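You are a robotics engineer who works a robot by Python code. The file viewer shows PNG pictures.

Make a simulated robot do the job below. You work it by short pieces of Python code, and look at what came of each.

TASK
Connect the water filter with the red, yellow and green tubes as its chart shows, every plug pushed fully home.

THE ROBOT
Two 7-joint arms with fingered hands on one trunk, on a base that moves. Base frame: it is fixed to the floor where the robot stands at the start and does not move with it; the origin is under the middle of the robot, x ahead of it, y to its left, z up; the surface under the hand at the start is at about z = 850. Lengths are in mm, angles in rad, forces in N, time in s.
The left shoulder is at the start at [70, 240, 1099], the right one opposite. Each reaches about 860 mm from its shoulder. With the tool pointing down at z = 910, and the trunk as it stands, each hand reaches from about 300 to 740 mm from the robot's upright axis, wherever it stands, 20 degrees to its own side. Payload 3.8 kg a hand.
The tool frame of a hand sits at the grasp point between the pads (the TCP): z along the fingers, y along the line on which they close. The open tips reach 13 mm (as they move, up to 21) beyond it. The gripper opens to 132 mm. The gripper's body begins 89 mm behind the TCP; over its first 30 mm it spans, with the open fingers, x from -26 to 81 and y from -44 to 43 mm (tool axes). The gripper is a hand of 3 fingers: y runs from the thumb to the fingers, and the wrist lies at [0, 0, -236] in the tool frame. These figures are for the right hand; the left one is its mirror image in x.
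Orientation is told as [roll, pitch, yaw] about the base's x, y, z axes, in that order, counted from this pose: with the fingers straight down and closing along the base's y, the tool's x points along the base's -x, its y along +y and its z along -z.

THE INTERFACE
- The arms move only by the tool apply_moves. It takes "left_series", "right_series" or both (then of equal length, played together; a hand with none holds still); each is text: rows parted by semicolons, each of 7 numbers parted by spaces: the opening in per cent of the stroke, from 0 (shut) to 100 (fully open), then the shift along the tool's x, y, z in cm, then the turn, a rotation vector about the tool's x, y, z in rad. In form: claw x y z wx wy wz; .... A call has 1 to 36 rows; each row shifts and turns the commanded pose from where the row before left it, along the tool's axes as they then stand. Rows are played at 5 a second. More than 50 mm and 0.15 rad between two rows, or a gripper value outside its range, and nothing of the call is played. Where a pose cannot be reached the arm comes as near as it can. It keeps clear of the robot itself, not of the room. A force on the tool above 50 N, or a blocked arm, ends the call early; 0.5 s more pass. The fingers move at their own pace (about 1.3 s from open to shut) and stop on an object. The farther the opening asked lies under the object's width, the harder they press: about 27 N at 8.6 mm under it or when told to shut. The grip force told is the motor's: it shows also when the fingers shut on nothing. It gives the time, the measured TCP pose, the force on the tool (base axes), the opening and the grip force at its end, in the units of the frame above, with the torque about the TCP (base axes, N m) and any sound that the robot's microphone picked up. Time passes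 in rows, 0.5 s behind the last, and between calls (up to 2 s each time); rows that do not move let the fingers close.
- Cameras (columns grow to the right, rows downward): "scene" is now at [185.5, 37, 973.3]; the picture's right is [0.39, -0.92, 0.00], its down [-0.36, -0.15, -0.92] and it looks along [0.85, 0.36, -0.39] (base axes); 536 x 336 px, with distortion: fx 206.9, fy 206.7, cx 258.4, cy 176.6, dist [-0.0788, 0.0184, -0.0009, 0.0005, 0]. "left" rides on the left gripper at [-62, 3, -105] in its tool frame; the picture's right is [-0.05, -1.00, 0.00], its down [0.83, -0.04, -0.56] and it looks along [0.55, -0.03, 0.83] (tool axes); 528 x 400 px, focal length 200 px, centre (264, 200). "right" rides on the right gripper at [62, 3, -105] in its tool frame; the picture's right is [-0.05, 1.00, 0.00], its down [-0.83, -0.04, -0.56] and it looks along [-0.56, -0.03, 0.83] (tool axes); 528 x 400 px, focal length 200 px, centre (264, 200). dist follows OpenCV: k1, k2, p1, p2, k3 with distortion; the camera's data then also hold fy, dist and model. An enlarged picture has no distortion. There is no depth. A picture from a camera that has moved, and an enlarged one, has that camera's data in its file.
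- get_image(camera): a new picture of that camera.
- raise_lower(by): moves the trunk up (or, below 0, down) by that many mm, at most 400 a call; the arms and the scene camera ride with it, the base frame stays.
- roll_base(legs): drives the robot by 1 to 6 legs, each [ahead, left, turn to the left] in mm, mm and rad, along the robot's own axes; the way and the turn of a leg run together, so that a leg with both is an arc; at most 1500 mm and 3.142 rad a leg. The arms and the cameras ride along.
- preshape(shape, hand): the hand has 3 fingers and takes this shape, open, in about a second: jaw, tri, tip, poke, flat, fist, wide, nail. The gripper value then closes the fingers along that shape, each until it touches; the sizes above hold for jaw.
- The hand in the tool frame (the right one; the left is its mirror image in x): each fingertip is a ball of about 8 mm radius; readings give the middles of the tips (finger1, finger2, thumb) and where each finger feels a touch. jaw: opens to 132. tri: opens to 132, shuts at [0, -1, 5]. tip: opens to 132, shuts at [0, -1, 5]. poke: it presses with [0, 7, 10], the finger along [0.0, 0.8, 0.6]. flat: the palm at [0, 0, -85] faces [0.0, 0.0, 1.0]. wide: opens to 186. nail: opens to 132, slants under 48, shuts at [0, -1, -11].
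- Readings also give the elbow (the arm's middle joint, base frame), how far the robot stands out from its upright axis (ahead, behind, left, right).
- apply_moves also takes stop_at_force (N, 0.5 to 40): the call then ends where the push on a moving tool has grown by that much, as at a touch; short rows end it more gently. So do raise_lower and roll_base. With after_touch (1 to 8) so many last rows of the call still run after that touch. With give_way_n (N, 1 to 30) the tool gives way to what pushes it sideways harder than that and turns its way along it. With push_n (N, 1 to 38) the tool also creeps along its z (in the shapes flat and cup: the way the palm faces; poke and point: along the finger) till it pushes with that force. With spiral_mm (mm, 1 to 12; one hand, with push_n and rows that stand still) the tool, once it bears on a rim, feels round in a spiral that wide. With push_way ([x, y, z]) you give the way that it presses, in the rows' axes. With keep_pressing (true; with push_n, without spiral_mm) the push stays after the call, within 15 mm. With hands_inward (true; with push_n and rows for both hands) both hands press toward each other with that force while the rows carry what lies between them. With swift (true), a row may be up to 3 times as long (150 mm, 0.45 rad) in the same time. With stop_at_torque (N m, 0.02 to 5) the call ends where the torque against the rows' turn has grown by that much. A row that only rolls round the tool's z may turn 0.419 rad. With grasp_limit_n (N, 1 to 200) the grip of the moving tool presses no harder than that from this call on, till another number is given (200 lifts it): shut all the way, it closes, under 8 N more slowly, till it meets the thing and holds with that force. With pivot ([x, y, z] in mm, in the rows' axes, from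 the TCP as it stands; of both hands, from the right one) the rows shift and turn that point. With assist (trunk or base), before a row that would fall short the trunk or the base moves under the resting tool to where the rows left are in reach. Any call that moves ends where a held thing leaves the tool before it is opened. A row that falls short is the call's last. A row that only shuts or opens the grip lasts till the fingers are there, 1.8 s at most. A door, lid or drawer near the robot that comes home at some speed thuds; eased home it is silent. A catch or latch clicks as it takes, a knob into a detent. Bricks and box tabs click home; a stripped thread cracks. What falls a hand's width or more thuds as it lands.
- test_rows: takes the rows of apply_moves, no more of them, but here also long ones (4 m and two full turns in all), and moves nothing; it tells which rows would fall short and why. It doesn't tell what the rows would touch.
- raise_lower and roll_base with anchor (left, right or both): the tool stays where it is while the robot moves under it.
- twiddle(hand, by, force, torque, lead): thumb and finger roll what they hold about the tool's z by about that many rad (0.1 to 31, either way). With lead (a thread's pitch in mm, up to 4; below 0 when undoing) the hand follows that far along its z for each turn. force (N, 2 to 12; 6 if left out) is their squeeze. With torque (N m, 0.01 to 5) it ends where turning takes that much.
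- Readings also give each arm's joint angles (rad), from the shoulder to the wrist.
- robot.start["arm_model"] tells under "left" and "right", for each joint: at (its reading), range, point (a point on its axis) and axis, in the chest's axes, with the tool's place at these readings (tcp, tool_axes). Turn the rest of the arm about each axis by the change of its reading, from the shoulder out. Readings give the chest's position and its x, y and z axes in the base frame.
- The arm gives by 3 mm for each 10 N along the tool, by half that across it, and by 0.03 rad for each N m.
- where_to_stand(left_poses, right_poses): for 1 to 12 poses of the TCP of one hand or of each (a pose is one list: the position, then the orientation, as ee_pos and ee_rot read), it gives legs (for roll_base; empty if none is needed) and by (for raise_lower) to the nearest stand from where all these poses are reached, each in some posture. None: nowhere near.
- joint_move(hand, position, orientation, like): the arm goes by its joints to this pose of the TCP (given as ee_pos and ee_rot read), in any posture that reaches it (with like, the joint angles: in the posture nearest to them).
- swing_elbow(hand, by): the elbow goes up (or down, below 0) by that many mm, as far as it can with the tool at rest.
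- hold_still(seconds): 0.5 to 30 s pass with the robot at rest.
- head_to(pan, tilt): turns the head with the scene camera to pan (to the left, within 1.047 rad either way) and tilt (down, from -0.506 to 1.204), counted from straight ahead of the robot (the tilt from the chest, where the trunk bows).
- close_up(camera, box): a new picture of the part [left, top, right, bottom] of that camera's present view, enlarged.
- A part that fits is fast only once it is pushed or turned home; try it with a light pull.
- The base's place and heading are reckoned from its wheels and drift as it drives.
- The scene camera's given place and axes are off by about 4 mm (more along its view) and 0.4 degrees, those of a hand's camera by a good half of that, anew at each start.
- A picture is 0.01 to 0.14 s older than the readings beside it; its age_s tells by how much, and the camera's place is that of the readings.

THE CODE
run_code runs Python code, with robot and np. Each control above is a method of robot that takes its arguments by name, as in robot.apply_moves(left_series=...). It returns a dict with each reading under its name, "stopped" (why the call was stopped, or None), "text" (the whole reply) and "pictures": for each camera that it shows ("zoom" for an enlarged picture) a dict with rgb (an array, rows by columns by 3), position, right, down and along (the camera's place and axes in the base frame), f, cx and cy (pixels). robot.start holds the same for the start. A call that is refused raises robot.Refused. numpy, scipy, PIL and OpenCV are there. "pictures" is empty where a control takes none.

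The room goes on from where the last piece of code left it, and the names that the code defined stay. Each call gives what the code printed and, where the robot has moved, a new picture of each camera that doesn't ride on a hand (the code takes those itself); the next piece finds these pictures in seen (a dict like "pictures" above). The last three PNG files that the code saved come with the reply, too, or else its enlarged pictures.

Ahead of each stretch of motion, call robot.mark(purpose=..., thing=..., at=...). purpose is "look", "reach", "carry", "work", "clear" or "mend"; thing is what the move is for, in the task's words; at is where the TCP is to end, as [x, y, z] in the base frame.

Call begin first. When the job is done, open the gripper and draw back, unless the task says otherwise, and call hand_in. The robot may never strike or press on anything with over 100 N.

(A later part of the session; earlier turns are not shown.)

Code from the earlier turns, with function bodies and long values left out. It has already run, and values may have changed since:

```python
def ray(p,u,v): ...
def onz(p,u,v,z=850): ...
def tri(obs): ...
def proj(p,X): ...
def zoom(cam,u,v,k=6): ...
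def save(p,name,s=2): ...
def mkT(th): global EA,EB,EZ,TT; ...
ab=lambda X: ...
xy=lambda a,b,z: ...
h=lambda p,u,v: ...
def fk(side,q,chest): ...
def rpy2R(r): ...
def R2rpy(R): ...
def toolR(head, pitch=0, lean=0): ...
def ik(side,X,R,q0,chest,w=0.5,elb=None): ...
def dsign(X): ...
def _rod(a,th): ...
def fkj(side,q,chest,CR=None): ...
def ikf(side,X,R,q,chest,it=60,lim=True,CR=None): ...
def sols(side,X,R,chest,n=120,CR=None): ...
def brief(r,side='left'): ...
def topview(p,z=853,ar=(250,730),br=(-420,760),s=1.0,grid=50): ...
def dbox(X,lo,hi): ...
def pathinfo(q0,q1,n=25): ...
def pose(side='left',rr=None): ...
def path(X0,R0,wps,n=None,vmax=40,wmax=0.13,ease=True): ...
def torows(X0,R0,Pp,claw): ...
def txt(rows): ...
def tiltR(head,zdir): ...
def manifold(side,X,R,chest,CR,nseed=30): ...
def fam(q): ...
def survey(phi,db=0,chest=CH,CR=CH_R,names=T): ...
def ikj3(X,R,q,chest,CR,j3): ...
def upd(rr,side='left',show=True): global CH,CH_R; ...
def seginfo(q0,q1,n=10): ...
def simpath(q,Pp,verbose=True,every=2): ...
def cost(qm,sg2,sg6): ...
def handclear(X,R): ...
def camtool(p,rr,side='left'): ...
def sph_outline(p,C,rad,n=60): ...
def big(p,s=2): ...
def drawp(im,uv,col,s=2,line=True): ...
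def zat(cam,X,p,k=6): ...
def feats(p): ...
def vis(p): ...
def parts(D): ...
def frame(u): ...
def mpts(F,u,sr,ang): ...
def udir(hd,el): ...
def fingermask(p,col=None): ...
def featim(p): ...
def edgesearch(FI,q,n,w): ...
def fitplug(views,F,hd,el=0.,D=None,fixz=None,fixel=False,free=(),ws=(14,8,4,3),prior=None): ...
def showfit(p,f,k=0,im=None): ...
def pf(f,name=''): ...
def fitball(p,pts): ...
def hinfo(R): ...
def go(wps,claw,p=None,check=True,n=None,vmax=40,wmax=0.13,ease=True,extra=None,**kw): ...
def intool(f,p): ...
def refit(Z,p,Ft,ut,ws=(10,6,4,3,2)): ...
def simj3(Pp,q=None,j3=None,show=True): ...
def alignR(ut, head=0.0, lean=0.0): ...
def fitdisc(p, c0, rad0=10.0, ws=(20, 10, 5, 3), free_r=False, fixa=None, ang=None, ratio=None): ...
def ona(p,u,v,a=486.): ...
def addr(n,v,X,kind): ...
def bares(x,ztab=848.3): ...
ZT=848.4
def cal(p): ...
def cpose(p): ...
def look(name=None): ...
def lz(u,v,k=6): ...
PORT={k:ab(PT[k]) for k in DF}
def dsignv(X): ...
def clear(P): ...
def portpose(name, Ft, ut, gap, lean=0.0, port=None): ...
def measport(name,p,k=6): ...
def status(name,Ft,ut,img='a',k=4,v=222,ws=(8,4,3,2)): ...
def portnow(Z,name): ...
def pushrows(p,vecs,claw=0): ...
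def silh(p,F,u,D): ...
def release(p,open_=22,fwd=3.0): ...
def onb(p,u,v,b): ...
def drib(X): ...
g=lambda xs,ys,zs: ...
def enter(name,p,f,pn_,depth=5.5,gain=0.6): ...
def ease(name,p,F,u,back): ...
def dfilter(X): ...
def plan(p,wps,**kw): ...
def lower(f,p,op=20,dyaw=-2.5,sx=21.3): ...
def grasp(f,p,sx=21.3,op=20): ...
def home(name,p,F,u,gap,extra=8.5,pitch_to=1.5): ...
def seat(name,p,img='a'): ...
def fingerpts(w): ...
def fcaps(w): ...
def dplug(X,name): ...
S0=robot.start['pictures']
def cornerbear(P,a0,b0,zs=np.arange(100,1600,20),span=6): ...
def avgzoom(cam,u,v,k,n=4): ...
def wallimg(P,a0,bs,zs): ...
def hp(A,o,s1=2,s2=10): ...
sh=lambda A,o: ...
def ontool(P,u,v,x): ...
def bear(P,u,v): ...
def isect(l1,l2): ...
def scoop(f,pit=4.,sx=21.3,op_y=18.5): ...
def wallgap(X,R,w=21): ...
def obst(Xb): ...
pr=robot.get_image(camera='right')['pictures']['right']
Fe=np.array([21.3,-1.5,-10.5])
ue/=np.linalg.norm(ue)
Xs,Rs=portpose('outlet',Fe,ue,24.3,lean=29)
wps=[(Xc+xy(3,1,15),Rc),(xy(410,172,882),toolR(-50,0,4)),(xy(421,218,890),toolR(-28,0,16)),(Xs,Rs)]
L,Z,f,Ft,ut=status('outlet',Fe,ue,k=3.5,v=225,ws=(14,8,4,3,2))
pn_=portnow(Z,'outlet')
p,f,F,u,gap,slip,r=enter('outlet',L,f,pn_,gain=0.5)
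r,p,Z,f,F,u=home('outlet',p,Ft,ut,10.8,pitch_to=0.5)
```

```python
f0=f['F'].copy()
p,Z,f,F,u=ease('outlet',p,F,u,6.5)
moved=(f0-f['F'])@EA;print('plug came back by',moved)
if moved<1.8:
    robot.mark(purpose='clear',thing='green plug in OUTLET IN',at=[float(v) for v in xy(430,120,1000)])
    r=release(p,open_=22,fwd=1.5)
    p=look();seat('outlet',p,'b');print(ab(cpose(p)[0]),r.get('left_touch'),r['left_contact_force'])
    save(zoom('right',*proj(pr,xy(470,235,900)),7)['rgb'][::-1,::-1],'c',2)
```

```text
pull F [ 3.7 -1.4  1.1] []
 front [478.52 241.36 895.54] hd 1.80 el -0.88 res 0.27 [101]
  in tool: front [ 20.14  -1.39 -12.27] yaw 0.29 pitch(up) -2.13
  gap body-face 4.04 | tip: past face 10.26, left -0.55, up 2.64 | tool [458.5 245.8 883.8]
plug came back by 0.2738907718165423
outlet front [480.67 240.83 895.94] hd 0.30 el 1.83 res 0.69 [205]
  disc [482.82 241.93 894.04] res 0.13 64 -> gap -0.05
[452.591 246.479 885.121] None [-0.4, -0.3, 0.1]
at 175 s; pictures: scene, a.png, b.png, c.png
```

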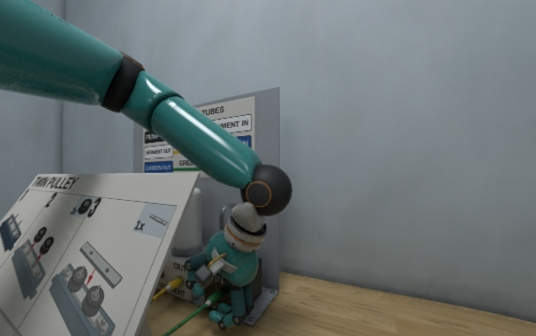

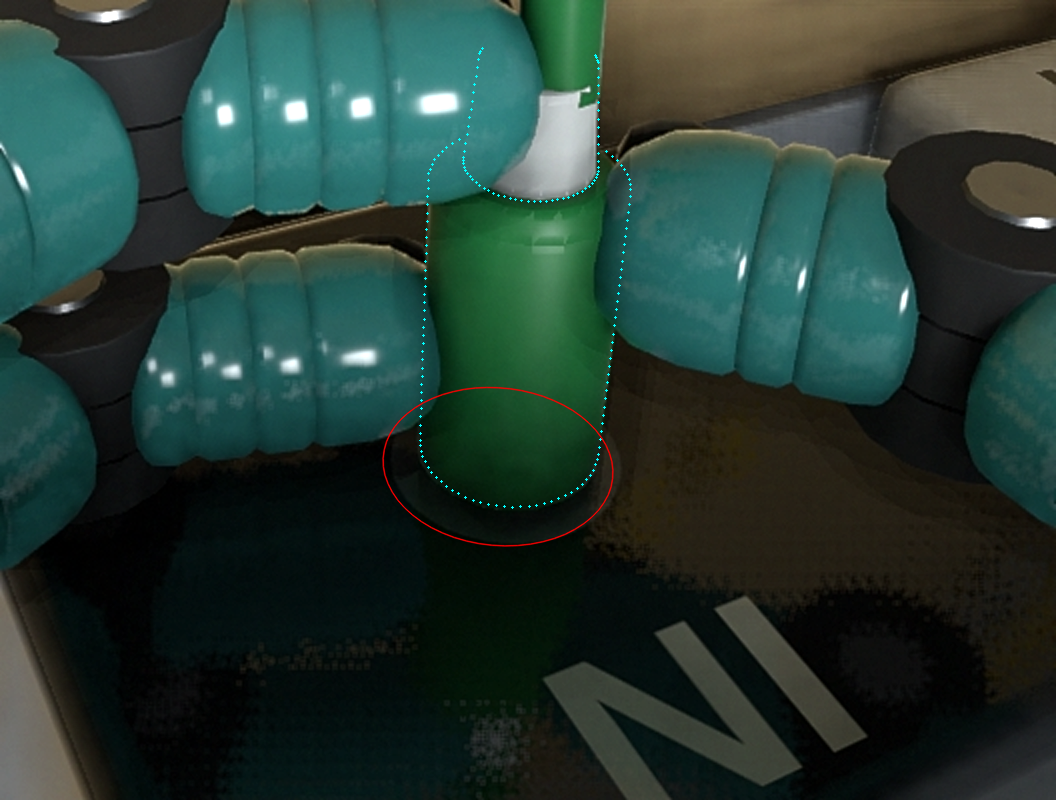

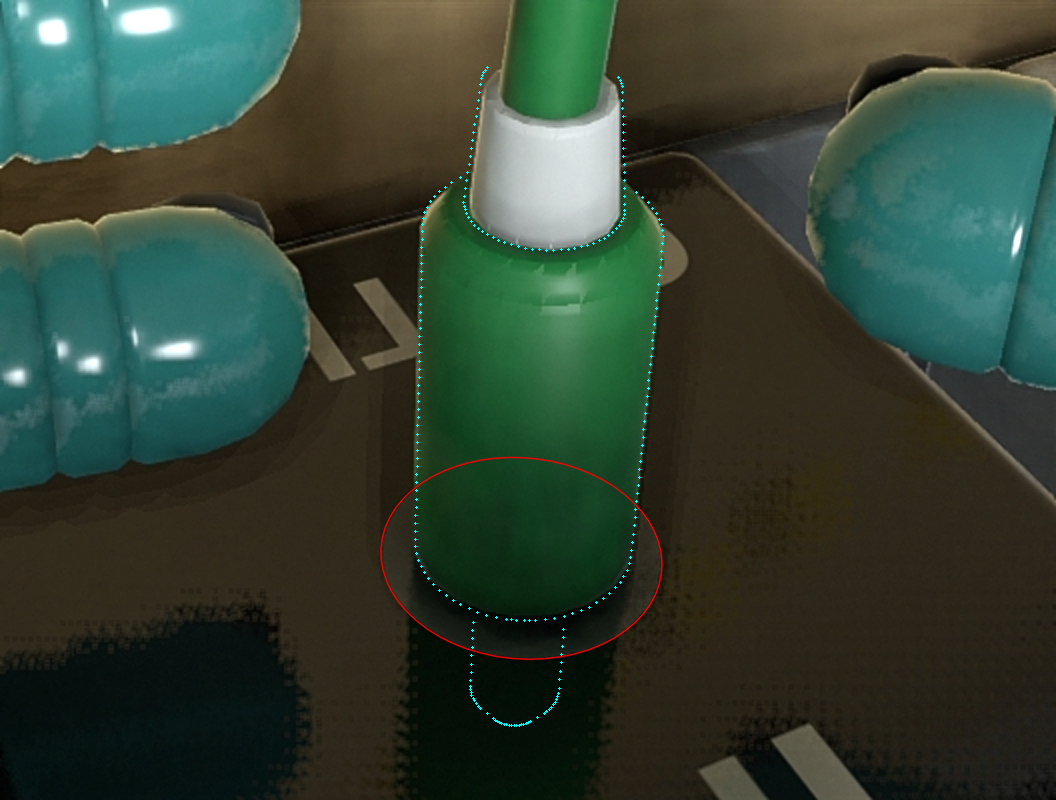

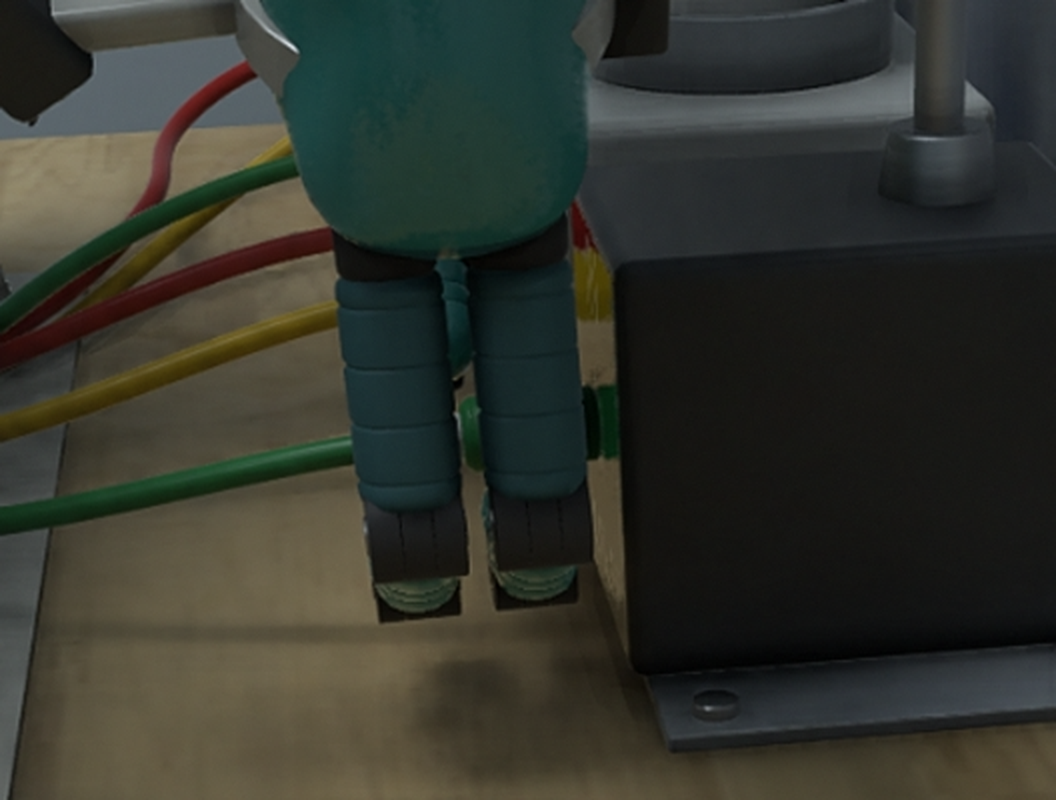

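```python
Xc,Rc=cpose(p)
Xe=xy(455,50,1010)
wps=[(Xc-32*Rc[:,2]-9*EA,Rc),(xy(438,150,965),toolR(8,0,22)),(Xe,toolR(25,0,10))]
q,mc=plan(p,wps,vmax=36,wmax=0.12)
Pp=path(Xc,Rc,wps,vmax=36,wmax=0.12);n=len(Pp);cl=np.r_[[22]*3,np.linspace(35,100,n-3)]
print([np.min([dfilter(X+fcaps(c*1.3)@R.T).min()-9,drib(X+fcaps(c*1.3)@R.T).min()-9]).round() for (X,R),c in zip(Pp,cl)])
assert mc.min()>50
robot.mark(purpose='clear',thing='water filter, all tubes connected',at=[float(v) for v in Xe])
r=go(wps,cl,p,vmax=36,wmax=0.12)
p=look();pr=robot.get_image(camera='right')['pictures']['right']
save(zoom('right',*proj(pr,xy(450,360,892)),8)['rgb'][::-1,::-1],'a',2)
ps=robot.get_image(camera='scene')['pictures']['scene']
save(zoom('scene',*proj(ps,xy(520,300,1020)),1.7)['rgb'],'b',2)
save(np.clip(p['rgb']*1.2,0,255).astype(np.uint8),'c',2)
```

```text
9 rows; rib 51.0 filter [ 16.  14.  23.  32.  58.  85. 109. 126. 134.]
sim: end q [ 2.16  0.94 -1.99  1.77  2.09 -1.29  0.13] err 0.0 clear [138. 110. 121.] hand 56 margin 0.48
[np.float64(10.0), np.float64(16.0), np.float64(24.0), np.float64(39.0), np.float64(57.0), np.float64(79.0), np.float64(99.0), np.float64(112.0), np.float64(118.0)]
t 177.2 stop None | pos [ 456.2   50.  1010.7] rot [-0.178, -0.007, -2.438] F [ 0.2 -0.3  1. ] T [-0.03, 0.01, 0.0] w 116.4 g 0.1
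   q [1.96, 0.986, -1.709, 1.761, 1.955, -1.468, 0.204] elb [ 384.  291. 1315.] chest [-15.3, 0.2, 1182.2] tips [[-12.2, 70.0, 5.7], [11.5, 69.7, 6.4], [0.0, -70.2, 4.5]]
    ["left joints allow a turn about the tool's z of: [3.316, -3.142]"]
    clear [165. 176. 171.]
at 177 s; pictures: scene, a.png, b.png, c.png
```

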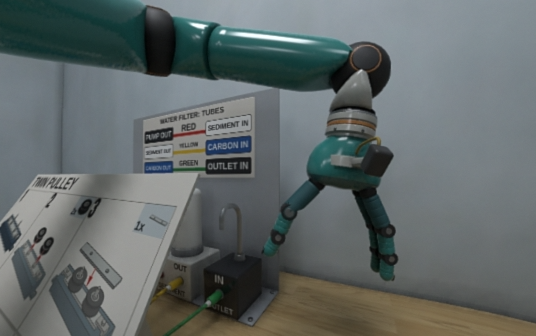

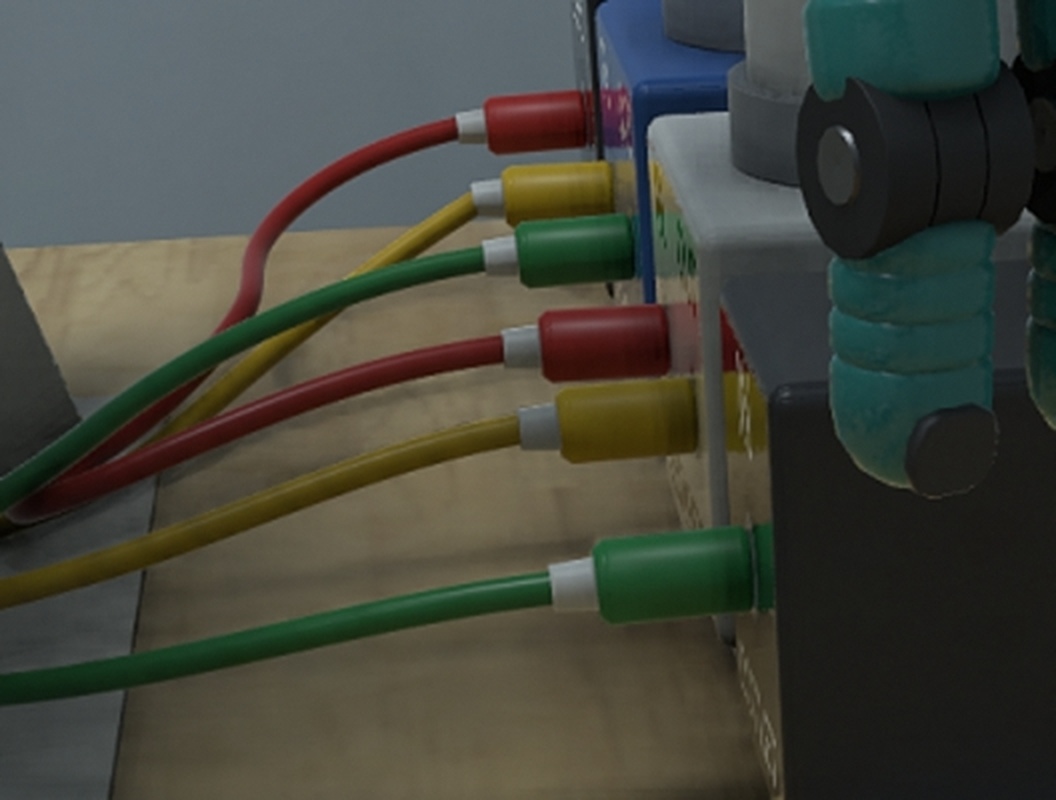

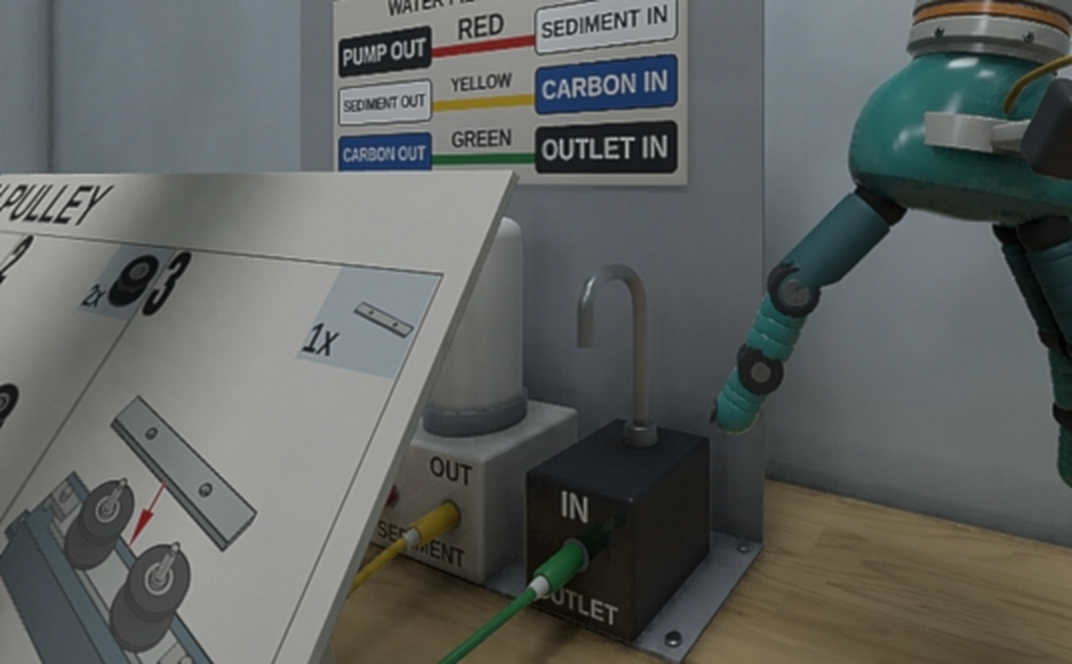

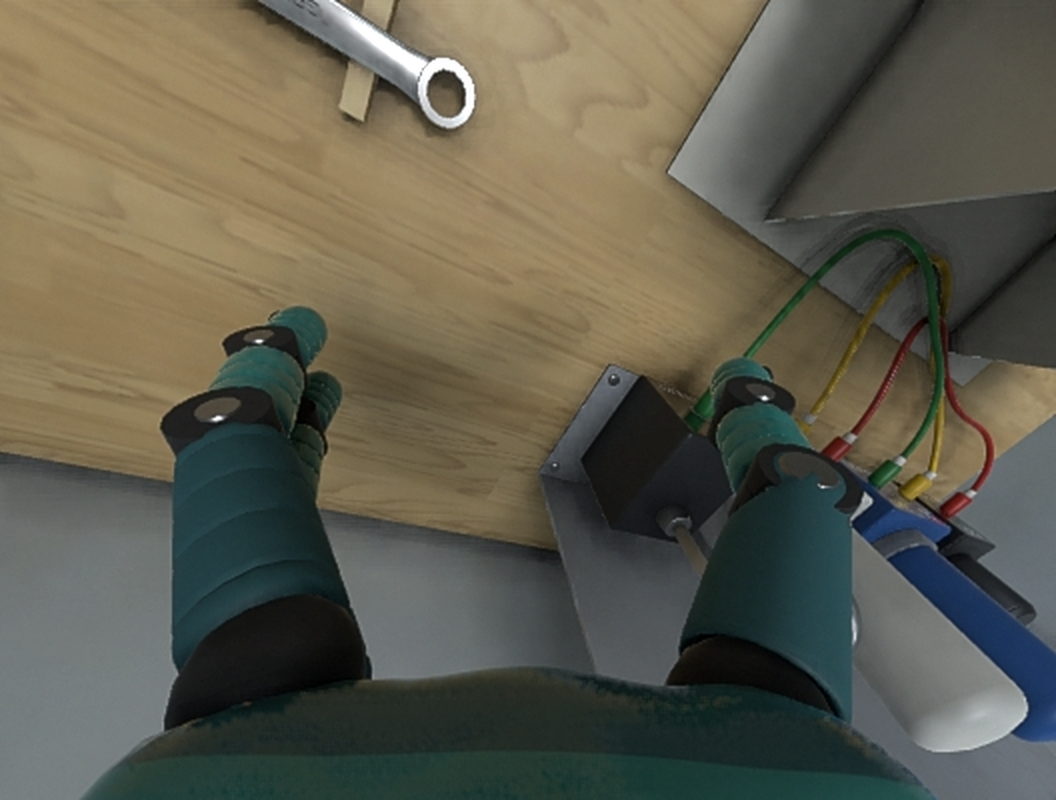

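```python
Zr=zoom('right',*proj(pr,xy(450,360,892)),8)
ims=[]
for nme in ['pump','carbin','carbout','sedin','sedout','outlet']:
    Zq=zoom('right',*proj(pr,xy(*PORT[nme])-12*EA),22);ims.append(Zq['rgb'][::-1,::-1])
save(np.clip(np.vstack([np.hstack(ims[:3]),np.hstack(ims[3:])])*1.3,0,255).astype(np.uint8),'a',1)
print('card foot corner now',ab(onz(p,668/2,172/2,ZT+2.6)).round(),'start',ab(onz(S0['right'],669/1.5,(596-504)/1.5,ZT+2.6)).round())
print('wrench ring now',ab(onz(p,446/2,93/2,ZT+20)).round(),'start',ab(onz(S0['right'],483/1.5,(711-504)/1.5,ZT+20)).round())
```

```text
card foot corner now [358. 132. 851.] start [361. 130. 851.]
wrench ring now [387.  -2. 868.] start [392.  -2. 868.]
at 177 s; pictures: a.png
```

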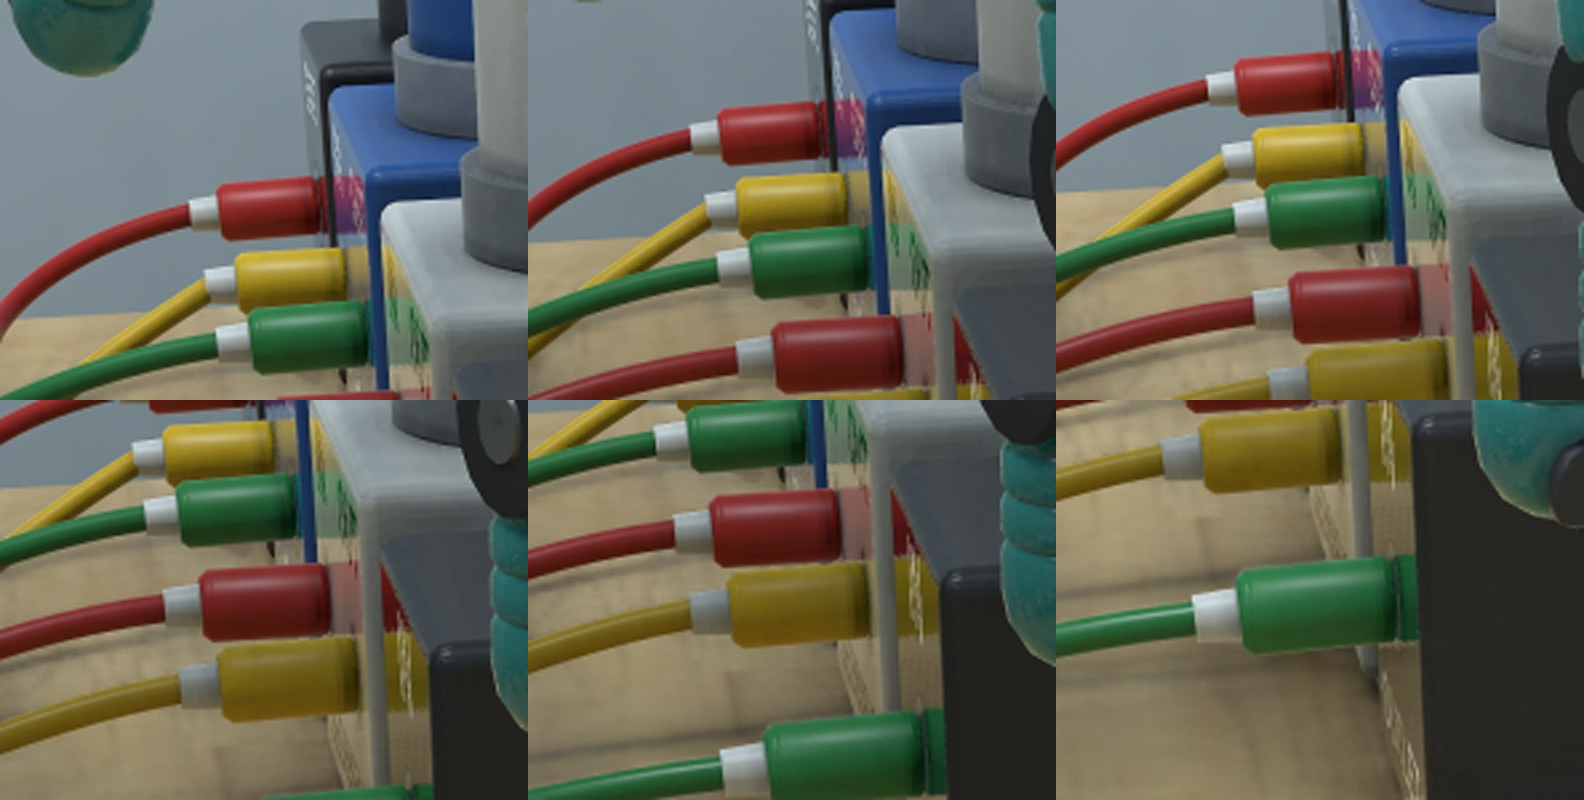

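Request:
hand_in()

```text
Handed in.
```

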